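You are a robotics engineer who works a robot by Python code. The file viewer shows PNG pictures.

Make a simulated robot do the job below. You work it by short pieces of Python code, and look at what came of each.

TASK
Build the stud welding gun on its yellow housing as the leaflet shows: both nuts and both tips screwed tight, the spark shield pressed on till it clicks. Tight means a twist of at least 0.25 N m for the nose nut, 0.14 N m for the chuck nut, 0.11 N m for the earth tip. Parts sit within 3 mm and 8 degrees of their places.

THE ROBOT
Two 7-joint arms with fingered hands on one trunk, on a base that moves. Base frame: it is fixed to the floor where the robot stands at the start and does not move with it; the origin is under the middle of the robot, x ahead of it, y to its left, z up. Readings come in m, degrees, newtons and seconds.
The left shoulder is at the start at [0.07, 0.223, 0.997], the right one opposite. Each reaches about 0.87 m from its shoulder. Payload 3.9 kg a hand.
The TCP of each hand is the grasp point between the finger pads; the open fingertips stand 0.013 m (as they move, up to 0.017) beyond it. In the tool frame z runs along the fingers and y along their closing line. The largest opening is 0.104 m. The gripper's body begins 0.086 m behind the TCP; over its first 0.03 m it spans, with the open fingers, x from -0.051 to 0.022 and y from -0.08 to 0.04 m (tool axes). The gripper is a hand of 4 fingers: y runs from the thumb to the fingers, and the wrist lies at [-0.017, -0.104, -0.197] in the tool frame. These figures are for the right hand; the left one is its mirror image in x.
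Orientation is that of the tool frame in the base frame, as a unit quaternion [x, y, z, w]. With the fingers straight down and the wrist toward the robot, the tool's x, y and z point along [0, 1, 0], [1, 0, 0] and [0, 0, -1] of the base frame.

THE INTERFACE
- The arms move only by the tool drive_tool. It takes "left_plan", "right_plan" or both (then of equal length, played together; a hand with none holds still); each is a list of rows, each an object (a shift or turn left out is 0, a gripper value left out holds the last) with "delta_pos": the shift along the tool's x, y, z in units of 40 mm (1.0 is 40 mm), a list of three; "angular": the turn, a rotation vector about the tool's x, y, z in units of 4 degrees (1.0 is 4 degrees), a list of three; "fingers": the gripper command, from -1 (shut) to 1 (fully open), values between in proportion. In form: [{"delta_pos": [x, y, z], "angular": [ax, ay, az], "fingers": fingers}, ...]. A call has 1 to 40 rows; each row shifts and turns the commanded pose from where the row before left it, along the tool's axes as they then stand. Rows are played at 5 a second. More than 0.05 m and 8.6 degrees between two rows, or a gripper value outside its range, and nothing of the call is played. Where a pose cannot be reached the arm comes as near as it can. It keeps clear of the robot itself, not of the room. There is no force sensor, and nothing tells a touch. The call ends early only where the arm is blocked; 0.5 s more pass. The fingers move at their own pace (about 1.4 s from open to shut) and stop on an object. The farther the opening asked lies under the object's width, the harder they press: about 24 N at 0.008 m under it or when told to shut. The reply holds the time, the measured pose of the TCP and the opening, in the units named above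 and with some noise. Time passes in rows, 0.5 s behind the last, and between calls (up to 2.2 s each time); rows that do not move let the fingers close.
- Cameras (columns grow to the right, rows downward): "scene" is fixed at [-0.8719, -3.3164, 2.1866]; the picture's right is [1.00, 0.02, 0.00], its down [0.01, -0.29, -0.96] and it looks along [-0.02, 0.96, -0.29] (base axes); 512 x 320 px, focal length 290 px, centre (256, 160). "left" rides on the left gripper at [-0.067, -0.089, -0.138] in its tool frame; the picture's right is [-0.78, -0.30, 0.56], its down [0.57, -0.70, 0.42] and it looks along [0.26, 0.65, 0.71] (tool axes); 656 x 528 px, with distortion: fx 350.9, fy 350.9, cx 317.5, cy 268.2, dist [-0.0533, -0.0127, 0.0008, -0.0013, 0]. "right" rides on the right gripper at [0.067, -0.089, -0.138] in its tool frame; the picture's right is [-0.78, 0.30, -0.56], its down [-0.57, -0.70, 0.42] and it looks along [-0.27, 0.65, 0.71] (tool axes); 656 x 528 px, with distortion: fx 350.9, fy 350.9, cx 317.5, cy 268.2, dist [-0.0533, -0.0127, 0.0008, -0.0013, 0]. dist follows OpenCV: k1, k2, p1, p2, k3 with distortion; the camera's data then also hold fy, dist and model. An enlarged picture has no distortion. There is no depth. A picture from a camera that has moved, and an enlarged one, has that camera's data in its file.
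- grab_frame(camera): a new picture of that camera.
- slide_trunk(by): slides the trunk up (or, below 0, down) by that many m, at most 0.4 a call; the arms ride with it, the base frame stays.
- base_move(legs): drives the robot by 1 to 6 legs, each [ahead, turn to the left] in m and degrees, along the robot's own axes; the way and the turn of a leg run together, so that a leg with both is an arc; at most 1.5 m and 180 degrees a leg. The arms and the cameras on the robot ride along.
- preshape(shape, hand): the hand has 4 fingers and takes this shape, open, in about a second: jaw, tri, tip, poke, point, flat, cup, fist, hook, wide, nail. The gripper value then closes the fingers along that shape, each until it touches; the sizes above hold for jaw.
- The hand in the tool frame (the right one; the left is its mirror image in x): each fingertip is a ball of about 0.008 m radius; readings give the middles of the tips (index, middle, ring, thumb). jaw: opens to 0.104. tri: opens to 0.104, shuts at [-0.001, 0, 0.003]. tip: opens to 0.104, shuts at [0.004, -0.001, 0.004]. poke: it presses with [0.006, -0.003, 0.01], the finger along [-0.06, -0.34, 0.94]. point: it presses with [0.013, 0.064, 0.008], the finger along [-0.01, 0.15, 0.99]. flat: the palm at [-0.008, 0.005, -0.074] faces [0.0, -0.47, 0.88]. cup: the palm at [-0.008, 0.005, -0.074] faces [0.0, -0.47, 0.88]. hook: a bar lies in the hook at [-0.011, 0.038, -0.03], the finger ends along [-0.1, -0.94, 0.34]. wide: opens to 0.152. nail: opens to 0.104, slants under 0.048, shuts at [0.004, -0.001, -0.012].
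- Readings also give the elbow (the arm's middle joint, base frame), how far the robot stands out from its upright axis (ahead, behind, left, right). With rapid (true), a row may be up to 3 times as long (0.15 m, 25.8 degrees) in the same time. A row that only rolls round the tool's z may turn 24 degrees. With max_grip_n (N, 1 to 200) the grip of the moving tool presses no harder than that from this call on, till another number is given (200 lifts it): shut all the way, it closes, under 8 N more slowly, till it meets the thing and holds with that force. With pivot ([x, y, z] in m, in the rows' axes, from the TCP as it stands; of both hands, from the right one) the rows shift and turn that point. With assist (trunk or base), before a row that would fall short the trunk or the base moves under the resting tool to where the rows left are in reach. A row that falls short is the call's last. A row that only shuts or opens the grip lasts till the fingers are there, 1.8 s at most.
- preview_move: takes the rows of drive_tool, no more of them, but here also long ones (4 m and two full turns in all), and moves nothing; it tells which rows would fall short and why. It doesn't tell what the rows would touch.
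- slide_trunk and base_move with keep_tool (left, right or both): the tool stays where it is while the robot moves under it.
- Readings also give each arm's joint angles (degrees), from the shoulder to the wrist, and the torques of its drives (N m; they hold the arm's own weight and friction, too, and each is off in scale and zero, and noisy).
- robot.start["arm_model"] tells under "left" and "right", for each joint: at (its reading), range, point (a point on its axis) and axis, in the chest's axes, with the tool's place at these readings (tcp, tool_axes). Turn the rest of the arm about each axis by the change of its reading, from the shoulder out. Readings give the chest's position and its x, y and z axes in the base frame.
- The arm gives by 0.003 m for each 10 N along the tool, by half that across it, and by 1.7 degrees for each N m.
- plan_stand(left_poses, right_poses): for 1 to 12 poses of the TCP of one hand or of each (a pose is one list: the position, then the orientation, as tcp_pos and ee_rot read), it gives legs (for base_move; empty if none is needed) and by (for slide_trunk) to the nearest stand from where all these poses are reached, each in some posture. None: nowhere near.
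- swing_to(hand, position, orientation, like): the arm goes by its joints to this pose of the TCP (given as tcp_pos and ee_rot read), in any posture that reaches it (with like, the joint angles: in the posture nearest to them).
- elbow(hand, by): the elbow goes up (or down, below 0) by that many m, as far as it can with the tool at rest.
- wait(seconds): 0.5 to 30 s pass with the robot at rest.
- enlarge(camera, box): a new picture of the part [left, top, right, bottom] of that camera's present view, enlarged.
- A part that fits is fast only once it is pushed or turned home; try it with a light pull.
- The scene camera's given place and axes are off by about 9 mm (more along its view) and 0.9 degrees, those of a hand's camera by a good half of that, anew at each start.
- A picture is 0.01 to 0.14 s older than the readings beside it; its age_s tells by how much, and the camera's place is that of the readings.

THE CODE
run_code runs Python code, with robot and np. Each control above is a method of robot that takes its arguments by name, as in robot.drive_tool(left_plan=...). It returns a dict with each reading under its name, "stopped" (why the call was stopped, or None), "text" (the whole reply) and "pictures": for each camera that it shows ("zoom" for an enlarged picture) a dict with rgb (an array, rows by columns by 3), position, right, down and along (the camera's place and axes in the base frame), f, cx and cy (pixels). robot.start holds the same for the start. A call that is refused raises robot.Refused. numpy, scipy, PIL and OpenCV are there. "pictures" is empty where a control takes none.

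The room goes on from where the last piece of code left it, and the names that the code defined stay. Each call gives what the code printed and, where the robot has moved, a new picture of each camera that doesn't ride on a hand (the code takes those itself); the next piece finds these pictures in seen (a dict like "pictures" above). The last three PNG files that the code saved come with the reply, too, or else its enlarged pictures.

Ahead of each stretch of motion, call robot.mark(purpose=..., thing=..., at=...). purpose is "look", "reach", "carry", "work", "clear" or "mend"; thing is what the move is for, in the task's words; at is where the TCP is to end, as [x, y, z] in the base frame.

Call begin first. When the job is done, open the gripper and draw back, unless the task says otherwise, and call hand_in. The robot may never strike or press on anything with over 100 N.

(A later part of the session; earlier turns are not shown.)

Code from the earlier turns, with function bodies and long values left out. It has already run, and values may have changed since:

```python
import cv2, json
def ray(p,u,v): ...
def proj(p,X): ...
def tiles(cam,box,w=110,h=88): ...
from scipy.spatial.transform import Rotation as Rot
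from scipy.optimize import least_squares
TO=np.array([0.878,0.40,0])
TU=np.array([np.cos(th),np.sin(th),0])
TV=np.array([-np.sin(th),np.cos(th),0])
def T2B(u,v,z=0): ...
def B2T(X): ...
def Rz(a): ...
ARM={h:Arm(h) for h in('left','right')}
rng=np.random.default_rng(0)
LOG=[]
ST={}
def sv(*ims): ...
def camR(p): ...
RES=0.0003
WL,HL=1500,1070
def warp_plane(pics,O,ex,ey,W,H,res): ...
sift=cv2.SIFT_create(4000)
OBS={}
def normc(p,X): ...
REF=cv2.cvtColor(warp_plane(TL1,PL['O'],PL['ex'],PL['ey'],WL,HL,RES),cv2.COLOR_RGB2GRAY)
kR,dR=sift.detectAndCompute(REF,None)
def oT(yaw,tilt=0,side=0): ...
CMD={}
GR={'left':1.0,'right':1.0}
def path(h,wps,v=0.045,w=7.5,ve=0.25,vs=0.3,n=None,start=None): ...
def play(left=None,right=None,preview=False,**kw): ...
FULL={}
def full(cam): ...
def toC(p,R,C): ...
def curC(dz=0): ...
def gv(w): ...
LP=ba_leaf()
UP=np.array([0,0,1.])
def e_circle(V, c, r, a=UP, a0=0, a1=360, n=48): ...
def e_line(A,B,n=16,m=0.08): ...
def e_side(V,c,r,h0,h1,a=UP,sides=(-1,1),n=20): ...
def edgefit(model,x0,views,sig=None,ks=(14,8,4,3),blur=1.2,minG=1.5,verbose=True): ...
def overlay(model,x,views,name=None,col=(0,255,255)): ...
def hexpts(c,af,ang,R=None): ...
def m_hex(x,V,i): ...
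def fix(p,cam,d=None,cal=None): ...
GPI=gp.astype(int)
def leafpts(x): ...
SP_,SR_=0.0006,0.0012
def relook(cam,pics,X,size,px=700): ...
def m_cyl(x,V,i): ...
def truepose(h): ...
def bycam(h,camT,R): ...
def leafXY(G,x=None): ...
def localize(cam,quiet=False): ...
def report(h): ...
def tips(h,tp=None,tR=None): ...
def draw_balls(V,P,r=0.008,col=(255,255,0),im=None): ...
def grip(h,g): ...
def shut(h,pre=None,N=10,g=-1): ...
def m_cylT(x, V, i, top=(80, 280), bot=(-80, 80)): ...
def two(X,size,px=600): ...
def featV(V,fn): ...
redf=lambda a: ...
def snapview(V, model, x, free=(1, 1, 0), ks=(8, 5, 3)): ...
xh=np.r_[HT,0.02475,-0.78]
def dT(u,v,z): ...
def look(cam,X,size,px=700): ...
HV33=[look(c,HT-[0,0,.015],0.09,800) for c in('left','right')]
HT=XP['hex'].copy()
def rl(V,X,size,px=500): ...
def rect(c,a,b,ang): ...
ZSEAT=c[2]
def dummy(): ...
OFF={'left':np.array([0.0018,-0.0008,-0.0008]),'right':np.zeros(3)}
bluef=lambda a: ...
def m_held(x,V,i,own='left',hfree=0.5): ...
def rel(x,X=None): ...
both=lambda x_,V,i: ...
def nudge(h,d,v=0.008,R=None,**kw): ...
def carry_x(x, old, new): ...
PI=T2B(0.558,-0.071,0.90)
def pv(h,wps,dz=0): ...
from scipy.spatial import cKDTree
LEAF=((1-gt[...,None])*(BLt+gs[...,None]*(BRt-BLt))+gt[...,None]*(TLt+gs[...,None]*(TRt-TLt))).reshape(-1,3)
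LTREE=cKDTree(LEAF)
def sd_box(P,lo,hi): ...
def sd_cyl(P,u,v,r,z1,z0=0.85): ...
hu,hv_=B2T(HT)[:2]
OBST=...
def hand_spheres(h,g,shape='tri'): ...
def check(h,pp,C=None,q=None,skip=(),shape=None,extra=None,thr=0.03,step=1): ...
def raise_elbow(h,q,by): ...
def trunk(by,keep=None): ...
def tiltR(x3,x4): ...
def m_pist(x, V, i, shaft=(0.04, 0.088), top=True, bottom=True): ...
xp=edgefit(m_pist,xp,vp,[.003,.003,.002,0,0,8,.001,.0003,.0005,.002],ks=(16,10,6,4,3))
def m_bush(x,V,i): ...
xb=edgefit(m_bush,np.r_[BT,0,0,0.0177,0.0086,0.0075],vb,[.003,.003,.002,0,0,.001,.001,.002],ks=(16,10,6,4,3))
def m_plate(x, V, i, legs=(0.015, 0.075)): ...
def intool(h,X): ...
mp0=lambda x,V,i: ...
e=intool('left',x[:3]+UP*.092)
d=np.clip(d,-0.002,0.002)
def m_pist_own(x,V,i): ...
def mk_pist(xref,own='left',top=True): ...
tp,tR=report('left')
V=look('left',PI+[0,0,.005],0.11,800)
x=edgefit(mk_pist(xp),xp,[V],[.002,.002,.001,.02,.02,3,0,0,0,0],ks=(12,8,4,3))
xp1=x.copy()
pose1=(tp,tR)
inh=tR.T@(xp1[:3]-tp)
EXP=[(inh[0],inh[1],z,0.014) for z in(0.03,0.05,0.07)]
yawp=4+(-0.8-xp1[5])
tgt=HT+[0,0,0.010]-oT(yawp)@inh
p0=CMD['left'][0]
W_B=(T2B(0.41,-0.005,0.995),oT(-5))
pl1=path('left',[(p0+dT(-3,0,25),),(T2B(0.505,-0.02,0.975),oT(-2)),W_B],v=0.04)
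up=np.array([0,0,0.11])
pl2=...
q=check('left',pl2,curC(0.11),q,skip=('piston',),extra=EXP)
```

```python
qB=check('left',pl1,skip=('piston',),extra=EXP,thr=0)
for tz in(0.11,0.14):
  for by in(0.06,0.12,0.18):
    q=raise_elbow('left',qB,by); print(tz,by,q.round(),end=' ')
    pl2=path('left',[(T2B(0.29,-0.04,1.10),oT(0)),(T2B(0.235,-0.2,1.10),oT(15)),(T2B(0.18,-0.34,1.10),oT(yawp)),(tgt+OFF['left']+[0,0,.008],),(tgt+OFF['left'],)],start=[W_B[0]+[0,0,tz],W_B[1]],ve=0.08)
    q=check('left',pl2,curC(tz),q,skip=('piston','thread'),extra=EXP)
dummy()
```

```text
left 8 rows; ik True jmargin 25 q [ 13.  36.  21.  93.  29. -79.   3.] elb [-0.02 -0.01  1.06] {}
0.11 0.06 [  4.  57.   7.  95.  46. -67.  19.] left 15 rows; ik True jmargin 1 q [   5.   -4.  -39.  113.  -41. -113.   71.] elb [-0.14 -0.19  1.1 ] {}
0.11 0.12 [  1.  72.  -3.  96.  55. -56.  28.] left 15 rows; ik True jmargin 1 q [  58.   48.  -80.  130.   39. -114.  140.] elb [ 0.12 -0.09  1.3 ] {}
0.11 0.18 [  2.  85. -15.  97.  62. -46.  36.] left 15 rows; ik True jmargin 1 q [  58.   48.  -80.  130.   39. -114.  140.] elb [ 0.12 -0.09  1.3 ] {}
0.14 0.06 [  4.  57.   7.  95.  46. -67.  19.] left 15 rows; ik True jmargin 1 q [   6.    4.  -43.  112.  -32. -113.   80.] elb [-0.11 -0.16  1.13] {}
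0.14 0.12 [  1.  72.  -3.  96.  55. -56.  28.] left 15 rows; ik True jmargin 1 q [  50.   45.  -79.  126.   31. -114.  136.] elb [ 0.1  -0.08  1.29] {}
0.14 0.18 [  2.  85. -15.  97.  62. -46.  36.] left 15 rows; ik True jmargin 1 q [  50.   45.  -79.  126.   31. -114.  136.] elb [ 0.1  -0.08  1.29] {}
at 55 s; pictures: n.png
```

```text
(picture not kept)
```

```python
yawp-=60; tgt=HT+[0,0,0.010]-oT(yawp)@inh
for tz in(0.11,0.14):
  for by in(0.001,0.08,0.14):
    q=raise_elbow('left',qB,by); print(tz,by,q.round(),end=' ')
    pl2=path('left',[(T2B(0.29,-0.04,1.10),oT(-5)),(T2B(0.245,-0.2,1.10),oT(-12)),(T2B(0.19,-0.34,1.095),oT(-25)),(tgt+OFF['left']+[0,0,.008],oT(yawp)),(tgt+OFF['left'],)],start=[W_B[0]+[0,0,tz],W_B[1]],ve=0.08)
    q=check('left',pl2,curC(tz),q,skip=('piston','thread'),extra=EXP)
check('right',[(CMD['right'][0],CMD['right'][1],1)],curC(0.14)); dummy()
```

```text
0.11 0.001 [ 12.  37.  21.  93.  30. -79.   4.] left 15 rows; ik True jmargin 11 q [ -0.  16. -34. 132.  -3. -90.  26.] elb [-0.12 -0.09  1.1 ] {}
0.11 0.08 [  2.  62.   4.  95.  49. -64.  22.] left 15 rows; ik True jmargin 7 q [ 13.  44. -45. 136.  12. -84.  53.] elb [-0.02 -0.    1.18] {}
0.11 0.14 [  1.  76.  -6.  96.  58. -53.  31.] left 15 rows; ik True jmargin 6 q [ 21.  54. -52. 137.  16. -80.  63.] elb [0.02 0.02 1.22] {}
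0.14 0.001 [ 12.  37.  21.  93.  30. -79.   4.] left 15 rows; ik True jmargin 14 q [ -5.  12. -33. 129.  -7. -84.  23.] elb [-0.15 -0.1   1.13] {}
0.14 0.08 [  2.  62.   4.  95.  49. -64.  22.] left 15 rows; ik True jmargin 11 q [  8.  40. -45. 132.   7. -80.  49.] elb [-0.04 -0.01  1.19] {}
0.14 0.14 [  1.  76.  -6.  96.  58. -53.  31.] left 15 rows; ik True jmargin 9 q [ 16.  50. -52. 134.  11. -77.  59.] elb [-0.    0.01  1.23] {}
right 1 rows; ik True jmargin 36 q [ 34.  42. -33.  73. 128. -66. -86.] elb [-0.22 -0.77  1.25] {}
at 55 s; pictures: n.png
```

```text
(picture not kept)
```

```python
robot.mark(purpose='carry',thing='piston (step 4)',at=tgt.round(3).tolist())
play(pl1); del OBST['piston']
trunk(0.115,'right')
pl2=path('left',[(T2B(0.29,-0.04,1.105),oT(-5)),(T2B(0.245,-0.2,1.10),oT(-12)),(T2B(0.19,-0.34,1.095),oT(-25)),(tgt+OFF['left']+[0,0,.006],oT(yawp)),(tgt+OFF['left'],)],ve=0.08)
r=play(pl2,preview=True)
if 'every row' in r['text']: play(pl2)
dummy()
```

```text
left t 57.0 T [ 0.4076 -0.0046  0.9942] err mm [-2.3  0.8 -0.8] deg [-0.25 -0.05  0.03] open 0.0061 q [11.7, 36.5, 21.4, 93.5, 30.0, -79.1, 3.5] elb [-0.02 -0.01  1.06]
left t 59.4 [-2.   0.7  0.3] [11.8, 36.9, 21.3, 93.8, 30.3, -79.6, 3.9] [-0.02 -0.    1.18]
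right t 59.4 [ 0.4 -0.8  0.1] [34.3, 45.3, -32.3, 77.9, 128.8, -64.3, -82.9] [-0.23 -0.78  1.24]
chest [0.5198, 0.1329, 1.3879]
15 every row is in reach
left fingertips at the last pose, as now bent (base frame): [[0.956, -0.021, 1.078], [0.968, -0.009, 1.078], [0.971, 0.014, 1.147], [0.945, -0.002, 1.08]]
left t 62.8 T [ 0.1394 -0.3929  1.0816] err mm [-3.5  3.1  0.4] deg [ 0.06  0.15 -0.03] open 0.0062 q [-2.1, 14.9, -33.7, 132.7, -4.4, -88.9, 25.4] elb [-0.13 -0.09  1.11]
at 63 s; pictures: scene, n.png
```

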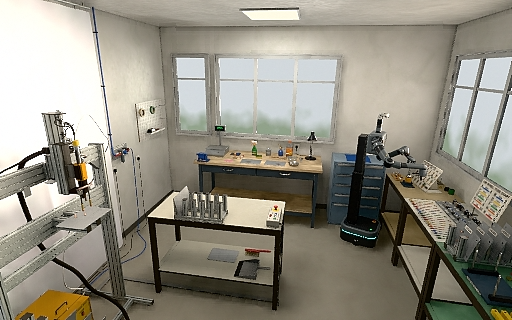

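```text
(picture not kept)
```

```python
VV=two(HT+[0,0,.04],0.125,800); tp,tR=report('left')
def carry_p(x,old,new):
    y=carry_x(x,old,new); Rr=new[1]@old[1].T; y[5]+=np.degrees(np.arctan2(Rr[1,0]-Rr[0,1],Rr[0,0]+Rr[1,1])); return y
x0=carry_p(xp1,pose1,(tp,tR)); rel(x0)
x=edgefit(mk_pist(x0,top=False),x0,VV,[.002,.002,.002,.02,.02,3,0.0002,0,0.0001,0],ks=(16,10,6,4,3)); d=rel(x); print(x[5:].round(5))
mm=mk_pist(x); overlay(lambda x,V,i:mm(x,V,i)+m_hex(xh,V,i),x,VV,'z1.png')
```

```text
few matches 0
few matches 3
left true-cmd mm [-2.1  4.2  0.8] deg [0.01 0.09 0.07]
part-target T mm [-1.3  3.7 10.1] tilt [-0.9  0.3]
fit inliers 0.77 med px 0.25
part-target T mm [-4.2  3.8 10.8] tilt [2.9 0.4]
[-6.210157e+01  2.408000e-02  3.200000e-02  7.930000e-03  9.065000e-02]
at 63 s; pictures: z1.png
```

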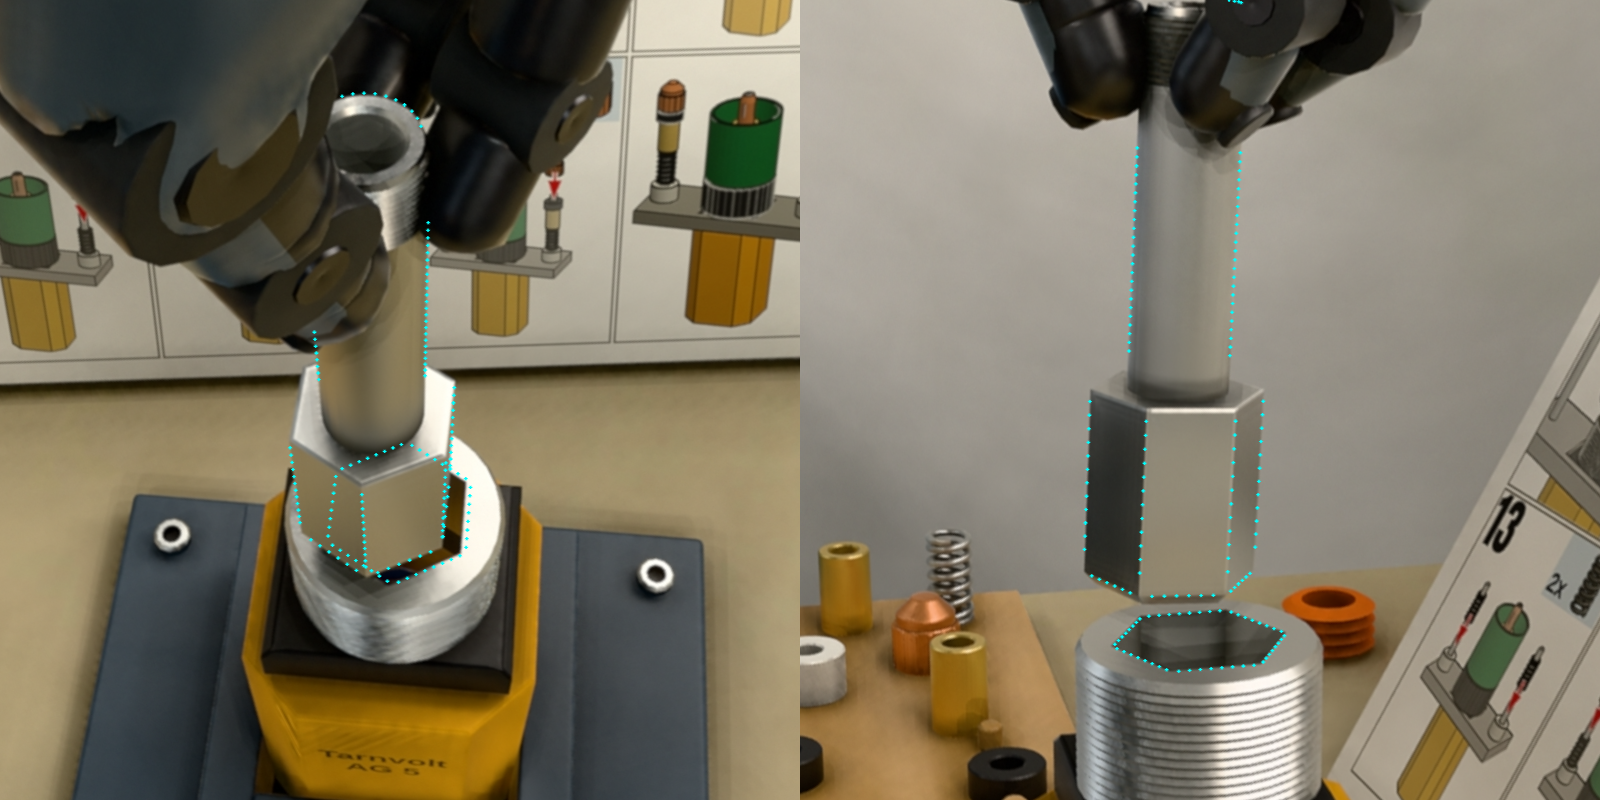

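```python
def leaf_now(cam):
    pics=tiles(cam,[0,0,656,528],w=260,h=208); ps=[fix(p,cam) for p in pics]
    O=leafXY(np.array([[0,0.]]))[0]; ex_=(leafXY(np.array([[1500,0.]]))[0]-O); ey_=(leafXY(np.array([[0,1070.]]))[0]-O)
    g=cv2.cvtColor(warp_plane(ps,O,ex_/1500/RES,ey_/1070/RES,WL,HL,RES),cv2.COLOR_RGB2GRAY); return g,ps,O,ex_/1500,ey_/1070,pics
g,ps,O_,e1_,e2_,pics=leaf_now('right')
sv(('z1.png',cv2.resize(np.stack([g,REF,REF],-1),None,fx=.6,fy=.6,interpolation=cv2.INTER_AREA)),('r.png',full('right')['rgb']))
for l in LOG[-10:]: print(l['time'],l['stopped'],l['left_joint torques'])
```

```text
42.8 None [6.38, -0.87, 0.47, 6.9, -1.36, 0.73, 0.2]
45.2 None [8.09, 0.77, 0.71, 6.37, -1.25, 0.69, 0.2]
48.3 None [10.95, 12.49, 3.46, 6.78, -0.99, 0.81, 0.18]
49.7 None [10.98, 12.39, 3.39, 6.16, -0.93, 0.8, 0.1]
51.9 None [9.47, 0.59, -2.56, 2.06, -1.37, 0.68, 0.2]
52.8 None [19.17, 10.72, 0.35, 6.45, -1.15, 0.81, 0.2]
54.9 None [18.93, 11.23, 0.63, 7.21, -1.12, 0.61, 0.09]
57.0 None [12.37, 13.84, 3.79, 7.04, -0.89, 0.83, 0.11]
59.4 None [12.56, 13.99, 4.07, 7.07, -0.94, 1.05, 0.1]
62.8 None [8.06, -0.07, 1.3, 7.64, -1.21, 0.99, 0.15]
at 63 s; pictures: z1.png, r.png
```

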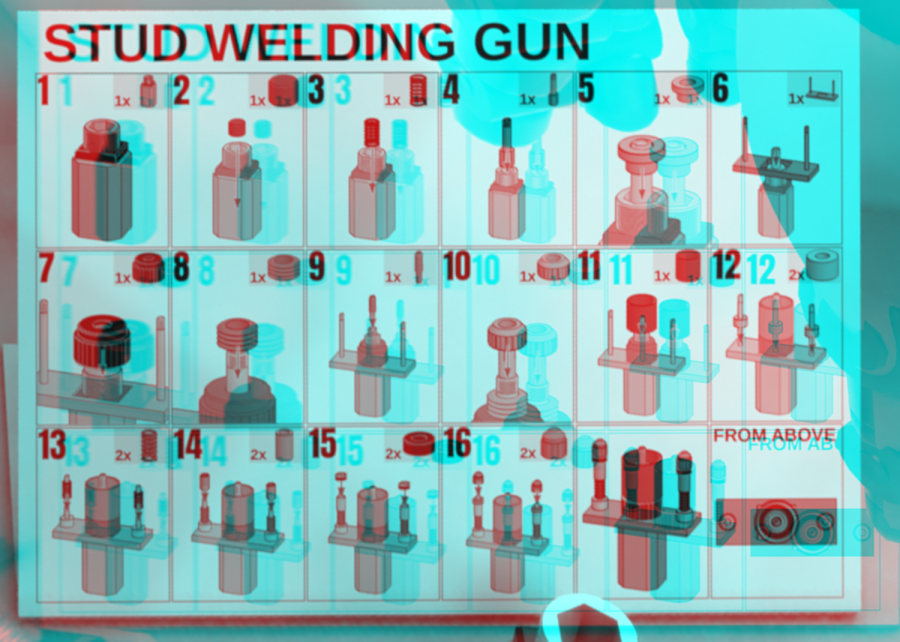

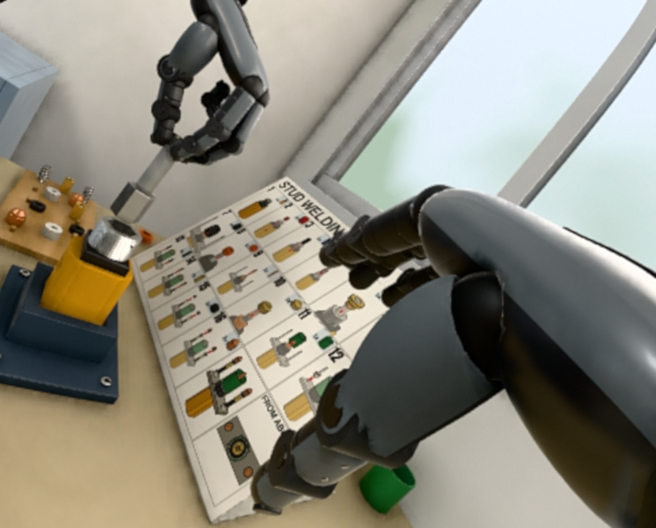

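```python
LTF=[np.eye(3),np.zeros(3)]; _leafXY0=leafXY; LC0=LP.mean(0); LEAF0=LEAF.copy(); OBS_OLD=dict(OBS)
def leafXY(G,x=None): return (_leafXY0(G,x)-LC0)@LTF[0].T+LC0+LTF[1]
def relocate_leaflet(cams=('left','right'),anchor=None):
    global LP,LEAF,LTREE
    data=[]
    for cam in cams:
        g,ps,O,e1,e2,pics=leaf_now(cam); k,dd=sift.detectAndCompute(g,None)
        m=[a for a,b in cv2.BFMatcher().knnMatch(dR,dd,2) if a.distance<0.75*b.distance]
        A=np.float32([kR[a.queryIdx].pt for a in m]);B=np.float32([k[a.trainIdx].pt for a in m]); ok=np.linalg.norm(A-B,axis=1)<230
        Hm,inl=cv2.findHomography(A[ok],B[ok],cv2.RANSAC,1.5); A,B=A[ok][inl[:,0]>0],B[ok][inl[:,0]>0]; s=rng.permutation(len(A))[:150]
        data.append((cam,ps[0],_leafXY0(A[s].astype(float)),normc(ps[0],O+B[s,:1]*e1+B[s,1:]*e2))); print(cam,len(A))
    def f(y):
        R=Rz(np.degrees(y[2])); out=[]
        for i,(cam,P,X,o) in enumerate(data):
            d=y[3+6*i:9+6*i]; Rc=Rot.from_rotvec(d[3:]).as_matrix()@camR(P); t=P['position']+d[:3]
            q=((X-LC0)@R.T+LC0+np.r_[y[:2],0]-t)@Rc; out+=[((q[:,:2]/q[:,2:]-o)*q[:,2:]/0.0003).ravel(),d[:3]/SP_,d[3:]/SR_]
            for (c_,Xa,V,uv) in anchor or []:
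                if c_==cam:
                    dr=ray(V,*uv)[1]@camR(P); q=(Xa-t)@Rc; out.append((q[:2]/q[2]-dr[:2]/dr[2])*q[2]/0.00006)
        return np.concatenate(out)
    s=least_squares(f,np.zeros(3+6*len(data)),x_scale=0.001,loss='soft_l1'); y=s.x
    LTF[0]=Rz(np.degrees(y[2])); LTF[1]=np.r_[y[:2],0]; LP=leafXY(GPI.astype(float)); LEAF=(LEAF0-LC0)@LTF[0].T+LC0+LTF[1]; LTREE=cKDTree(LEAF)
    print('leaflet shift from start T mm',(np.array([LTF[1]@TU,LTF[1]@TV])*1000).round(1),'deg',np.degrees(y[2]).round(2),(y[3:]*1000).round(2))
HVn=[look(c,HT-[0,0,.015],0.09,750) for c in('left','right')]
xx=edgefit(m_hex,xh,[HVn[1]],[.01,.01,0,0,0],ks=(10,6,4,3)); anc=[('right',HT,HVn[1],proj(HVn[1],xx[:3])[0])]
# front bottom corners of the seat for the left camera
SEAT=rect(np.r_[HT[:2],ZSEAT],0.0407,0.0478,-0.8)
def m_seat(x,V,i):
    S=SEAT+x[:3]; return [e_line(S[1],S[2],20),e_line(S[2],S[2]+UP*.008,8),e_line(S[1],S[1]+UP*.008,8),e_line(S[2]+UP*.0085,S[3]+UP*.0085,12)]
ref=edgefit(m_seat,np.zeros(3),[rl(HV33[0],HT-[0,0,.015],0.09,750)],[.002,.002,0],ks=(8,5,3)); now=edgefit(m_seat,np.zeros(3),[HVn[0]],[.002,.002,0],ks=(10,5,3)); print(ref*1000,now*1000)
Sm=SEAT[1:3].mean(0); anc.append(('left',Sm+ref,HVn[0],proj(HVn[0],Sm+now)[0]))
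relocate_leaflet(anchor=anc)
OBS.clear()
def arm_spheres(h,q,C):
    _,_,Ps,As=ARM[h].fk(q); Ps=Ps@C[1].T+C[0]; As=As@C[1].T; a5=As[4]*np.sign(As[4]@(Ps[5]-Ps[4])); e5=Ps[4]+a5*((Ps[5]-Ps[4])@a5); s5=Ps[4]-a5*0.09
    a3=As[2]*np.sign(As[2]@(Ps[3]-Ps[1])); e3=Ps[1]+a3*((Ps[3]-Ps[1])@a3); t=np.linspace(0,1,12)[:,None]; w=(e5-Ps[5])/np.linalg.norm(e5-Ps[5])
    P=np.vstack([Ps[5],(Ps[5]+e5)/2,e5+w*0.006,(Ps[5]+Ps[6])/2,e5+t*(s5-e5),Ps[3],e3+t*(Ps[1]-e3)]); rr=np.r_[0.041,0.04,0.04,0.038,np.linspace(0.037,0.045,12),0.06,[0.05]*12]
    return P,rr,['wrist']*4+['fore']*12+['elbow']+['upper']*12,Ps
def check(h,pp,C=None,q=None,skip=(),shape=None,extra=None,thr=0.03,step=1):
    C=C or curC(); q=np.array(ST[h+'_joint angles']) if q is None else q; res={}; okall=True; mm=999; shape=shape or ST[h+'_shape']
    for k,(p,R,g) in enumerate(pp):
        q,ok=ARM[h].ik(*toC(p,R,C),q,marg=1); okall&=ok; mm=min(mm,np.minimum(q-ARM[h].rng[:,0],ARM[h].rng[:,1]-q).min())
        S=hand_spheres(h,g,'tri' if shape in('tri','tip','nail') else 'jaw'); lab=['hand%d'%i for i in range(len(S))]
        if extra is not None: S=np.vstack([S,extra]); lab+=['part']*len(extra)
        Pa,ra,la,Ps=arm_spheres(h,q,C); P=np.vstack([p+S[:,:3]@R.T,Pa]); rr=np.r_[S[:,3],ra]; lab+=la
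        PT_=np.stack([(P-TO)@TU,(P-TO)@TV,P[:,2]],1); D={'leaflet':LTREE.query(P)[0]-0.003}
        for n,o in OBST.items():
            if n not in skip: D[n]=sd_box(PT_,o[1],o[2]) if o[0]=='b' else sd_cyl(PT_,*o[1:])
        for n,d in D.items():
            d=d-rr; i=d.argmin()
            if n not in res or d[i]<res[n][0]: res[n]=(d[i],k,lab[i])
    check.res=res; check.ok=okall; check.mm=mm
    if thr is not None: print(h,len(pp),'rows; ik',okall,'jmargin',round(mm),'q',q.round(),'elb',B2T(Ps[3]).round(2),{n:(round(v[0]*1000),v[1],v[2]) for n,v in res.items() if v[0]<thr})
    return q
P_,r_,_,_=arm_spheres('left',np.array([52.5,35.4,-0.7,27.2,22.0,-49.6,10.3]),(curC()[0]*[1,1,0]+[0,0,1.276],curC()[1])); print('clearance at the piston grasp: old',(cKDTree(LEAF0).query(P_)[0]-r_).min(),'new',(LTREE.query(P_)[0]-r_).min())
VV=two(HT+[0,0,.04],0.125,800); tp,tR=report('left')
x=edgefit(mk_pist(x,top=False),x,VV,[.002,.002,.002,.02,.02,3,0,0,0,0],ks=(10,6,4,3)); d=rel(x); print(x[5:].round(5))
P_,r_,_,_=arm_spheres('left',np.array(ST['left_joint angles']),curC()); S=hand_spheres('left',-1); V=look('right',tp+[-.05,.03,.14],0.42); im=V['rgb'].copy()
for X,r1 in list(zip(P_,r_))+list(zip(tp+S[:,:3]@tR.T,S[:,3])): im=draw_balls(V,[X],r1,im=im)
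sv(('z1.png',im))
```

```text
fit inliers 0.92 med px 0.30
fit inliers 0.90 med px 0.11
fit inliers 0.92 med px 0.09
[-0.20763145  0.16487909  0.        ] [-0.19400095  0.9073536   0.        ]
left 534
right 653
leaflet shift from start T mm [ -3.7 -21. ] deg -0.1 [-0.09 -0.89 -0.02  0.42 -0.24  0.5   0.24  0.58 -0.38  0.27  0.49 -0.79]
clearance at the piston grasp: old -0.012356975430595444 new 0.004744544142629141
loc l62.8 114 rms 0.62 [-0.32 -0.93 -0.28] [ 0.031 -0.066  0.038]
loc r62.8 180 rms 0.42 [ 0.28  0.57 -0.4 ] [ 0.024  0.033 -0.032]
left true-cmd mm [-2.2  3.4  0.7] deg [0.04 0.02 0.11]
fit inliers 0.76 med px 0.28
part-target T mm [-4.2  3.  11. ] tilt [2.9 0.4]
[-6.186036e+01  2.408000e-02  3.200000e-02  7.930000e-03  9.065000e-02]
at 63 s; pictures: z1.png
```

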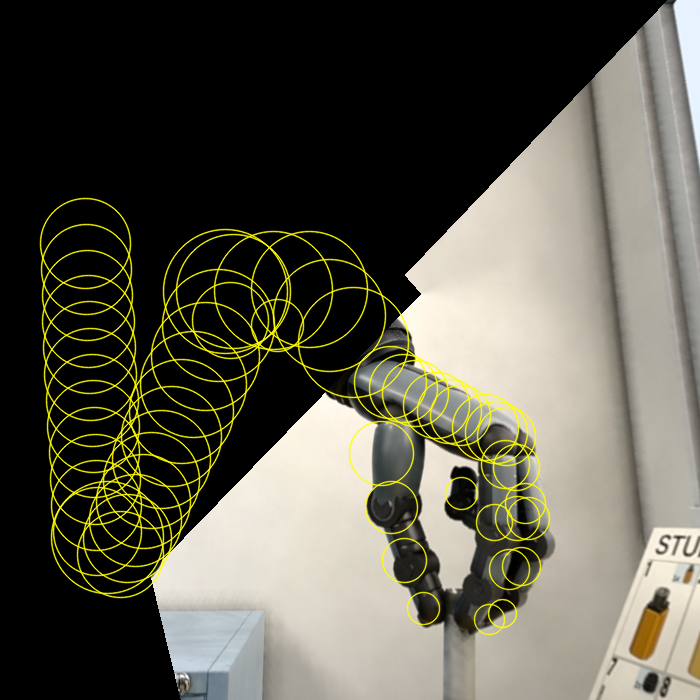

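```python
def correct(h,x,X,dyaw=0,tiltgain=1.0,gain=1.0):
    """command pose that brings the fitted part (x: ref point, tilt u,v) upright to X"""
    Rr=Rz(dyaw)@tiltR(x[3]*tiltgain,x[4]*tiltgain).T; tp,tR=truepose(h); want=np.array(X)+Rr@(tp-x[:3])
    return CMD[h][0]+(want-tp)*gain,Rr@CMD[h][1]
def goto(h,P,R,v=0.008,w=2,via=None,**kw): return play(**{h:path(h,(via or [])+[(P,R)],v=v,w=w,vs=0.6,ve=0.3)},**kw)
old=(tp,tR); xP=x.copy()
goto('left',*correct('left',x,HT+[0,0,0.0035],dyaw=-60.8-x[5])); dummy()
```

```text
left t 63.8 T [ 0.1394 -0.3968  1.0731] err mm [-3.6  2.8 -0.7] deg [-0.29  0.28 -0.33] open 0.0061 q [-3.4, 15.6, -36.2, 131.7, -9.0, -85.3, 27.1] elb [-0.14 -0.09  1.11]
at 64 s; pictures: scene, n.png
```

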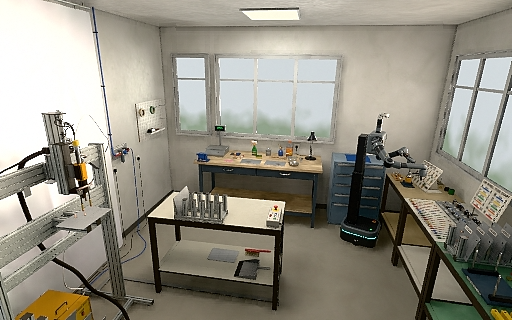

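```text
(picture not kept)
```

```python
VV=two(HT+[0,0,.03],0.105,800); tp,tR=report('left'); x0=carry_p(xP,old,(tp,tR)); rel(x0)
x=edgefit(mk_pist(x0,top=False),x0,VV,[.002,.002,.002,.02,.02,3,0,0,0,0],ks=(10,6,4,3)); d=rel(x); print(x[5:].round(5))
mm=mk_pist(x,top=False); VZ=[rl(V,HT+[0,0,.008],0.06,600) for V in VV]; overlay(lambda x,V,i:mm(x,V,i)+m_hex(xh,V,i),x,VZ,'z1.png')
```

```text
loc l63.8 113 rms 0.69 [-0.21  0.88  0.26] [ 0.048 -0.006  0.074]
loc r63.8 187 rms 0.37 [ 0.26  0.62 -0.45] [ 0.029  0.027 -0.032]
left true-cmd mm [-1.5  3.   0.5] deg [-0.27  0.06 -0.06]
part-target T mm [ 0.8 -0.8  3.3] tilt [-0.   0.3]
fit inliers 0.72 med px 0.30
part-target T mm [ 0.3 -0.5  3.2] tilt [0.5 0.1]
[-6.316667e+01  2.408000e-02  3.200000e-02  7.930000e-03  9.065000e-02]
at 64 s; pictures: z1.png
```

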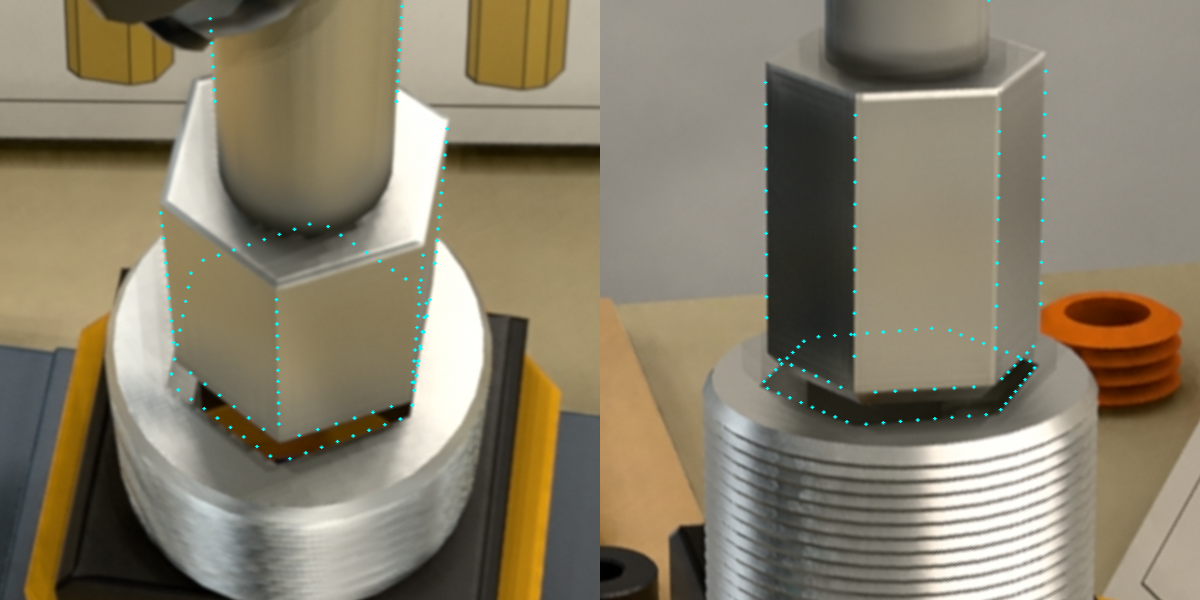

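```python
old=(tp,tR); xP=x.copy()
P1,R1_=correct('left',x,HT+[0,0,0.0025],dyaw=-60.8-x[5],tiltgain=0.6)
pp=[(P1,R1_,-1),(P1,R1_,-1)]+[(P1-UP*z,R1_,-1) for z in(0.003,0.006,0.010,0.014)]
play(pp); print(ST['left_joint torques'])
VV=two(HT+[0,0,.02],0.08,600); report('left'); sv(('z1.png',np.hstack([V['rgb'] for V in VV])))
```

```text
left t 65.5 T [ 0.1392 -0.396   1.0591] err mm [-3.   3.2 -0. ] deg [-0.    0.01 -0.39] open 0.0061 q [-4.8, 15.5, -37.5, 129.8, -12.2, -83.3, 29.6] elb [-0.14 -0.08  1.11]
[6.97, -0.45, 1.13, 7.95, -1.35, 0.95, 0.12]
loc l65.5 118 rms 0.65 [ 0.93  0.21 -1.04] [-0.01   0.066  0.14 ]
loc r65.5 185 rms 0.38 [ 0.22  0.7  -0.37] [ 0.025  0.024 -0.037]
left true-cmd mm [-2.2  2.9  1. ] deg [-0.   -0.09 -0.22]
at 65 s; pictures: scene, z1.png
```

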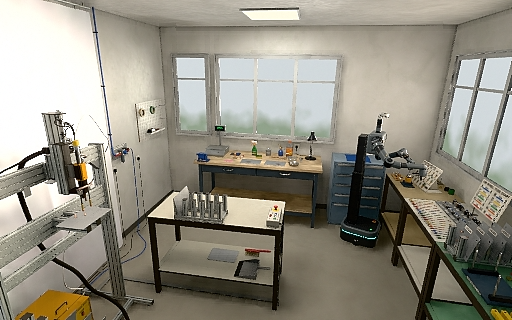

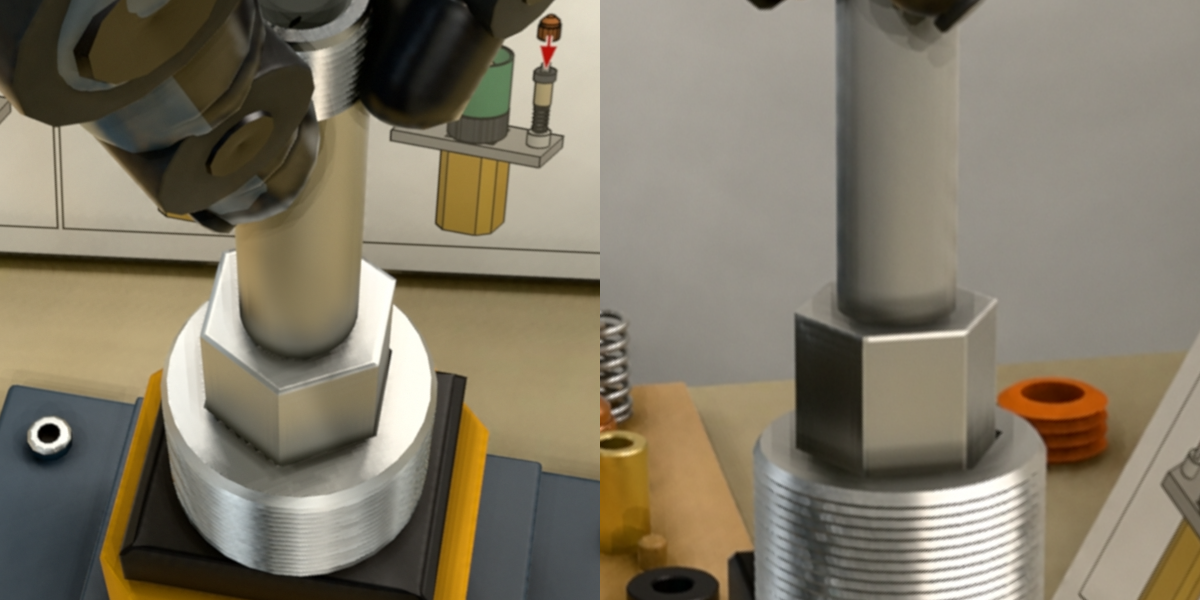

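```python
p0,R_=CMD['left']
pp=path('left',[(p0+dT(0.2,-0.2,-35),)],v=0.01,vs=0.6,ve=0.3); play(pp); print(ST['left_joint torques'])
robot.mark(purpose='clear',thing='piston (step 4)',at=(p0).round(3).tolist())
play(grip('left',gv(0.034)))
VV=two(HT+[0,0,.025],0.08,600); sv(('z1.png',np.hstack([V['rgb'] for V in VV])))
BT=xb[:3].copy(); p0=CMD['left'][0]
for tz,yaw in((-0.07,-10),(-0.07,-25),(-0.09,-25),(-0.07,-40)):
    W_A=(T2B(0.37,-0.02,1.04),oT(-12))
    plA=path('left',[(p0+[0,0,.03],),(T2B(0.2,-0.33,1.06),oT(-20)),(T2B(0.235,-0.24,1.05),oT(-12)),(T2B(0.255,-0.13,1.045),),(T2B(0.31,-0.04,1.04),),W_A])
    q=check('left',plA,thr=0.03)
    plB=path('left',[(T2B(0.46,-0.04,0.95),oT((yaw-12)/2),gv(0.052)),(BT+[0,0,.035],oT(yaw)),(BT+[0,0,.0005],)],start=[W_A[0]+[0,0,tz],W_A[1]])
    q=check('left',plB,curC(tz),q,thr=0.045,skip=('bush',))
```

```text
left t 67.0 T [ 0.1383 -0.397   1.0258] err mm [-4.2  2.6  1.7] deg [ 0.05 -0.09 -0.28] open 0.0061 q [-7.3, 16.3, -38.3, 125.8, -13.7, -77.0, 31.1] elb [-0.16 -0.07  1.11]
[6.15, -0.58, 0.48, 7.79, -1.23, 0.83, 0.21]
left t 68.4 T [ 0.1381 -0.398   1.0236] err mm [-4.6  1.6 -0.5] deg [-0.1  -0.04 -0.39] open 0.0361 q [-7.3, 16.3, -38.4, 125.8, -13.7, -77.0, 31.1] elb [-0.16 -0.07  1.11]
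loc l68.4 100 rms 0.74 [-0.19 -0.75 -0.35] [-0.019 -0.054  0.087]
loc r68.4 183 rms 0.41 [ 0.22  0.57 -0.35] [ 0.021  0.024 -0.037]
left 14 rows; ik True jmargin 16 q [ -0.  37.  16.  98.  36. -69.   2.] elb [-0.07  0.02  1.17] {}
left 7 rows; ik True jmargin 47 q [ 28.  33.   1.  52.  32. -48.  -1.] elb [ 0.04 -0.06  1.13] {'leaflet': (6, 4, 'wrist'), 'table': (8, 6, 'hand0'), 'block': (12, 6, 'hand12'), 'chuck': (34, 6, 'hand13')}
left 14 rows; ik True jmargin 16 q [ -0.  37.  16.  98.  36. -69.   2.] elb [-0.07  0.02  1.17] {}
left 7 rows; ik True jmargin 44 q [ 32.  36.   0.  46.  48. -50. -26.] elb [ 0.06 -0.06  1.14] {'leaflet': (32, 4, 'wrist'), 'table': (8, 6, 'hand0'), 'block': (15, 6, 'hand12'), 'chuck': (33, 6, 'hand13'), 'legL': (36, 4, 'hand2')}
left 14 rows; ik True jmargin 16 q [ -0.  37.  16.  98.  36. -69.   2.] elb [-0.07  0.02  1.17] {}
left 7 rows; ik True jmargin 47 q [ 30.  37.   1.  51.  47. -53. -23.] elb [ 0.05 -0.05  1.12] {'leaflet': (32, 4, 'wrist'), 'table': (8, 6, 'hand0'), 'cabinet': (41, 0, 'fore'), 'block': (15, 6, 'hand12'), 'chuck': (30, 0, 'hand0'), 'legL': (36, 4, 'hand2')}
left 14 rows; ik True jmargin 16 q [ -0.  37.  16.  98.  36. -69.   2.] elb [-0.07  0.02  1.17] {}
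left 8 rows; ik True jmargin 21 q [ 45.  39.  -2.  23.  65. -53. -56.] elb [ 0.1  -0.08  1.2 ] {'table': (8, 7, 'hand0'), 'block': (20, 7, 'hand12'), 'chuck': (37, 7, 'hand13'), 'legL': (30, 5, 'hand2')}
at 68 s; pictures: scene, z1.png
```

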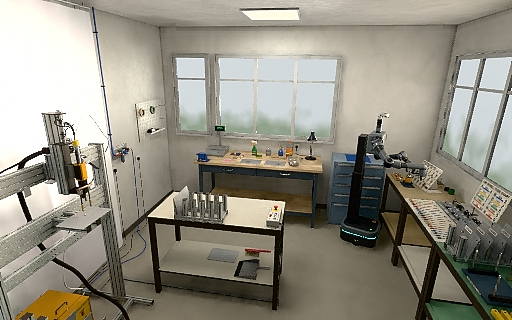

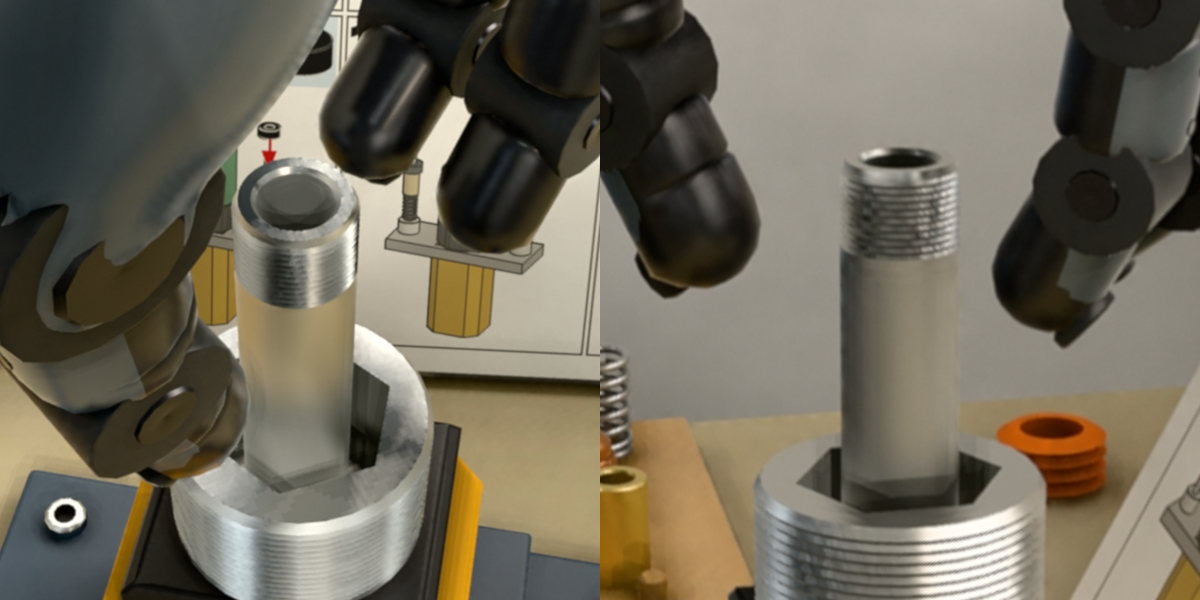

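```python
SH68=[look(c,HT+[0,0,.025],0.07,700) for c in('left','right')]
def m_shaft(x,V,i):
    a=tiltR(x[3],x[4])[:,2]; return e_side(V,x[:3],x[5],-0.036,-0.003,a,sides=(1,) if V['cam']=='left' else (-1,1),n=24)+[e_circle(V,x[:3],x[5]-0.0009,a,110,250,14)]
xsh=edgefit(m_shaft,np.r_[HT+[0,0,.044],0,0,0.00793],SH68,[.002,.002,.003,.01,.01,0],ks=(16,10,6,4,3)); rel(xsh); overlay(m_shaft,xsh,SH68,'z1.png')
OBST['shaft']=('c',hu,hv_,0.008,xsh[2])
robot.mark(purpose='reach',thing='brass guide bush (step 5)',at=BT.round(3).tolist())
p0=CMD['left'][0]; W_A=(T2B(0.38,-0.015,1.04),oT(-16))
plA=path('left',[(p0+[0,0,.036],),(T2B(0.2,-0.33,1.065),oT(-20)),(T2B(0.232,-0.24,1.05),oT(-12)),(T2B(0.255,-0.13,1.045),),(T2B(0.31,-0.04,1.04),),W_A])
q=check('left',plA,thr=0.04)
Rg=oT(-28); G=BT+[0,0,-0.0003]-Rg@[0.0006,0.0023,0]+OFF['left']
plB=path('left',[(T2B(0.455,-0.035,0.94),oT(-25),gv(0.052)),(G+[0,0,.03],Rg),(G,)],start=[W_A[0]+[0,0,-0.08],W_A[1]],v=0.035,ve=0.08)
q=check('left',plB,curC(-0.08),q,thr=0.045,skip=('bush',))
if check.res['leaflet'][0]>0.03:
    play(plA); trunk(-0.08,'right'); play(plB)
```

```text
fit inliers 0.64 med px 0.26
part-target T mm [ 0.5  0.6 44. ] tilt [0.5 0.1]
left 15 rows; ik True jmargin 15 q [  2.  39.  16.  95.  41. -68.  -4.] elb [-0.06  0.02  1.17] {'leaflet': (38, 8, 'hand0'), 'thread': (34, 0, 'hand11'), 'shaft': (6, 0, 'hand11')}
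left 9 rows; ik True jmargin 45 q [ 32.  37.   1.  47.  51. -52. -29.] elb [ 0.06 -0.06  1.14] {'leaflet': (38, 5, 'wrist'), 'table': (6, 8, 'hand0'), 'block': (14, 8, 'hand12'), 'chuck': (32, 8, 'hand13'), 'legL': (35, 6, 'hand2')}
left t 71.8 T [ 0.3783 -0.0151  1.0402] err mm [-1.7  0.2  0.2] deg [-0.18  0.29 -0.16] open 0.0365 q [1.5, 38.6, 16.7, 94.9, 40.8, -68.9, -4.3] elb [-0.06  0.02  1.17]
left t 73.5 [-3.2 -1.1  1.1] [1.3, 38.9, 16.5, 95.0, 40.9, -68.6, -3.9] [-0.06  0.02  1.09]
right t 73.5 [ 0.5 -0.8  0.7] [36.6, 51.7, -30.2, 87.2, 130.5, -62.5, -73.4] [-0.24 -0.81  1.19]
chest [0.5199, 0.1328, 1.3116]
left t 75.8 T [ 0.483  -0.0784  0.8706] err mm [-3.6 -0.7  0.2] deg [-0.2   0.15 -0.18] open 0.05 q [30.7, 37.0, 1.6, 48.3, 50.2, -52.4, -29.0] elb [ 0.06 -0.06  1.13]
at 76 s; pictures: scene, z1.png
```

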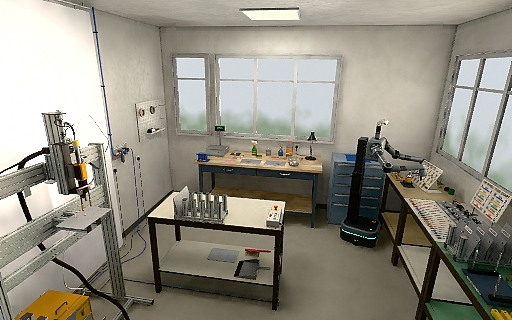

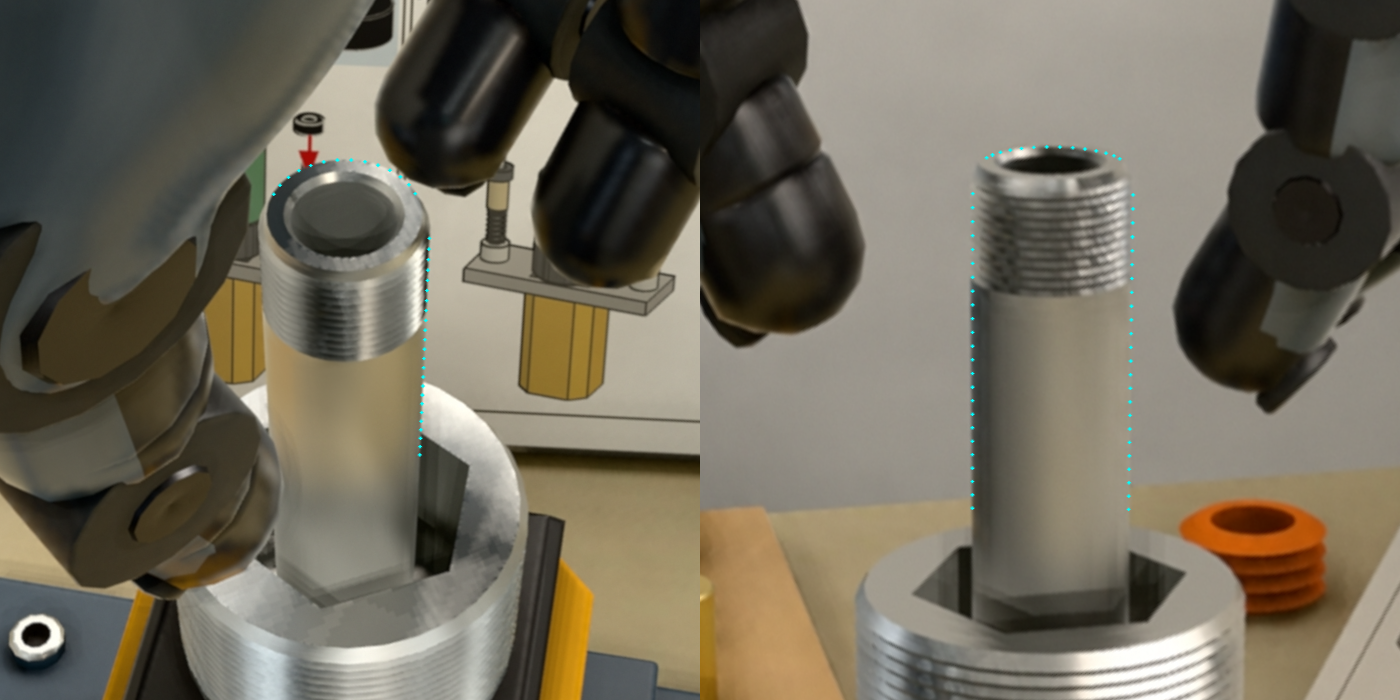

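```python
tp,tR=report('left'); V=look('left',BT-[0,0,.005],0.085,700)
m_bush_own=lambda x,V,i:[e_circle(V,x[:3],x[5],tiltR(x[3],x[4])[:,2],85,215,24),e_circle(V,x[:3]-tiltR(x[3],x[4])[:,2]*x[7],x[5],tiltR(x[3],x[4])[:,2],-15,80,24),e_circle(V,x[:3],x[6],tiltR(x[3],x[4])[:,2],-70,80,20)]
x=edgefit(m_bush_own,xb,[V],[.002,.002,.001,0,0,0,0,0],ks=(16,10,6,4,3)); print(((x-xb)[:3]*1000).round(2),intool('left',x[:3])*1000)
sv(('z1.png',draw_balls(V,tips('left')[[0,1,3]],im=overlay(m_bush_own,x,[V]))),('l.png',FULL['left']['rgb']))
```

```text
left true-cmd mm [-4.  -0.8  0.9] deg [-0.17  0.21  0.04]
fit inliers 0.78 med px 0.37
[-0.59 -0.72 -0.74] [2.04589165 3.65173547 0.61787313]
at 76 s; pictures: z1.png, l.png
```

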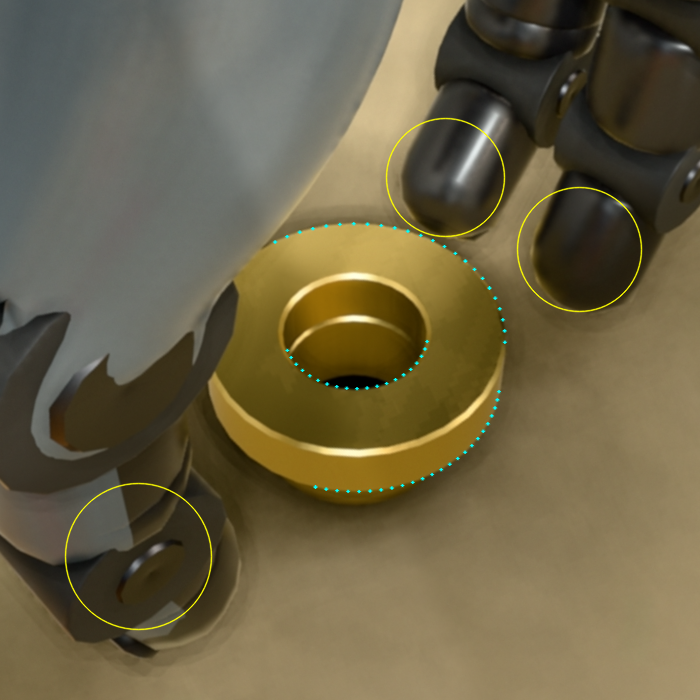

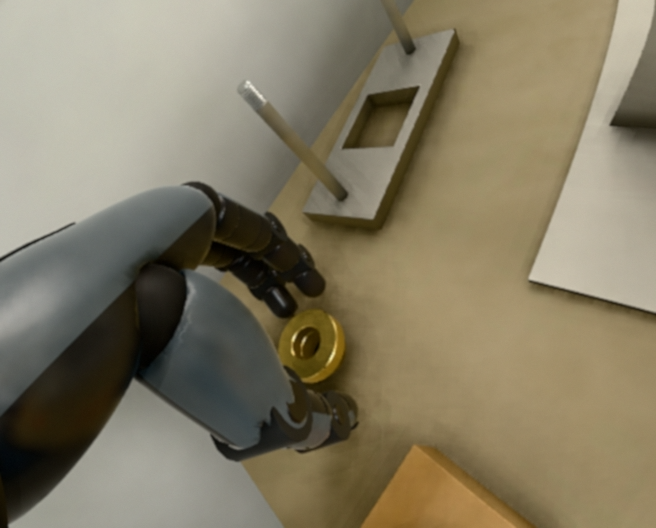

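```python
PL76=look('left',T2B(0.545,-0.22,0.89),0.22,900); F76=FULL['left']; RIB76=look('left',T2B(0.45,-0.3,0.86),0.25,700)
OFF['left']=np.array([0.0035,0.0002,-0.0008])
shut('left',[(CMD['left'][0]+tR@[0.0012,0.0012,0.0008],CMD['left'][1],GR['left'])],N=12)
tp,tR=report('left'); V=look('left',BT-[0,0,.005],0.07,600)
m_bush_own=lambda x,V,i:[e_circle(V,x[:3],x[5],tiltR(x[3],x[4])[:,2],85,200,24),e_circle(V,x[:3]-tiltR(x[3],x[4])[:,2]*x[7],x[5],tiltR(x[3],x[4])[:,2],0,80,24),e_circle(V,x[:3],x[6],tiltR(x[3],x[4])[:,2],-50,80,20)]
x=edgefit(m_bush_own,x,[V],[.002,.002,.001,0.02,0.02,0,0,0],ks=(16,10,6,4,3)); print(((x-xb)[:3]*1000).round(2),np.degrees(x[3:5]),intool('left',x[:3])*1000)
sv(('z1.png',overlay(m_bush_own,x,[V])))
```

```text
left t 77.4 T [ 0.484  -0.0773  0.8699] err mm [-4.2 -0.1  0.3] deg [-0.26  0.26 -0.02] open 0.0298 q [31.3, 37.0, 1.5, 47.2, 50.4, -52.1, -29.5] elb [ 0.06 -0.06  1.14]
tips [[-9.5, 20.8, 4.0], [11.8, 22.0, 3.6], [29.6, -7.1, -55.7], [1.1, -25.4, 3.6]]
left true-cmd mm [-4.2  0.4  0.6] deg [-0.16  0.12  0.1 ]
fit inliers 0.41 med px 0.25
[-8.59  1.26  6.6 ] [-0.47596144  7.25445864] [-3.2622675  -4.28970404 -7.82405167]
at 77 s; pictures: scene, z1.png
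```

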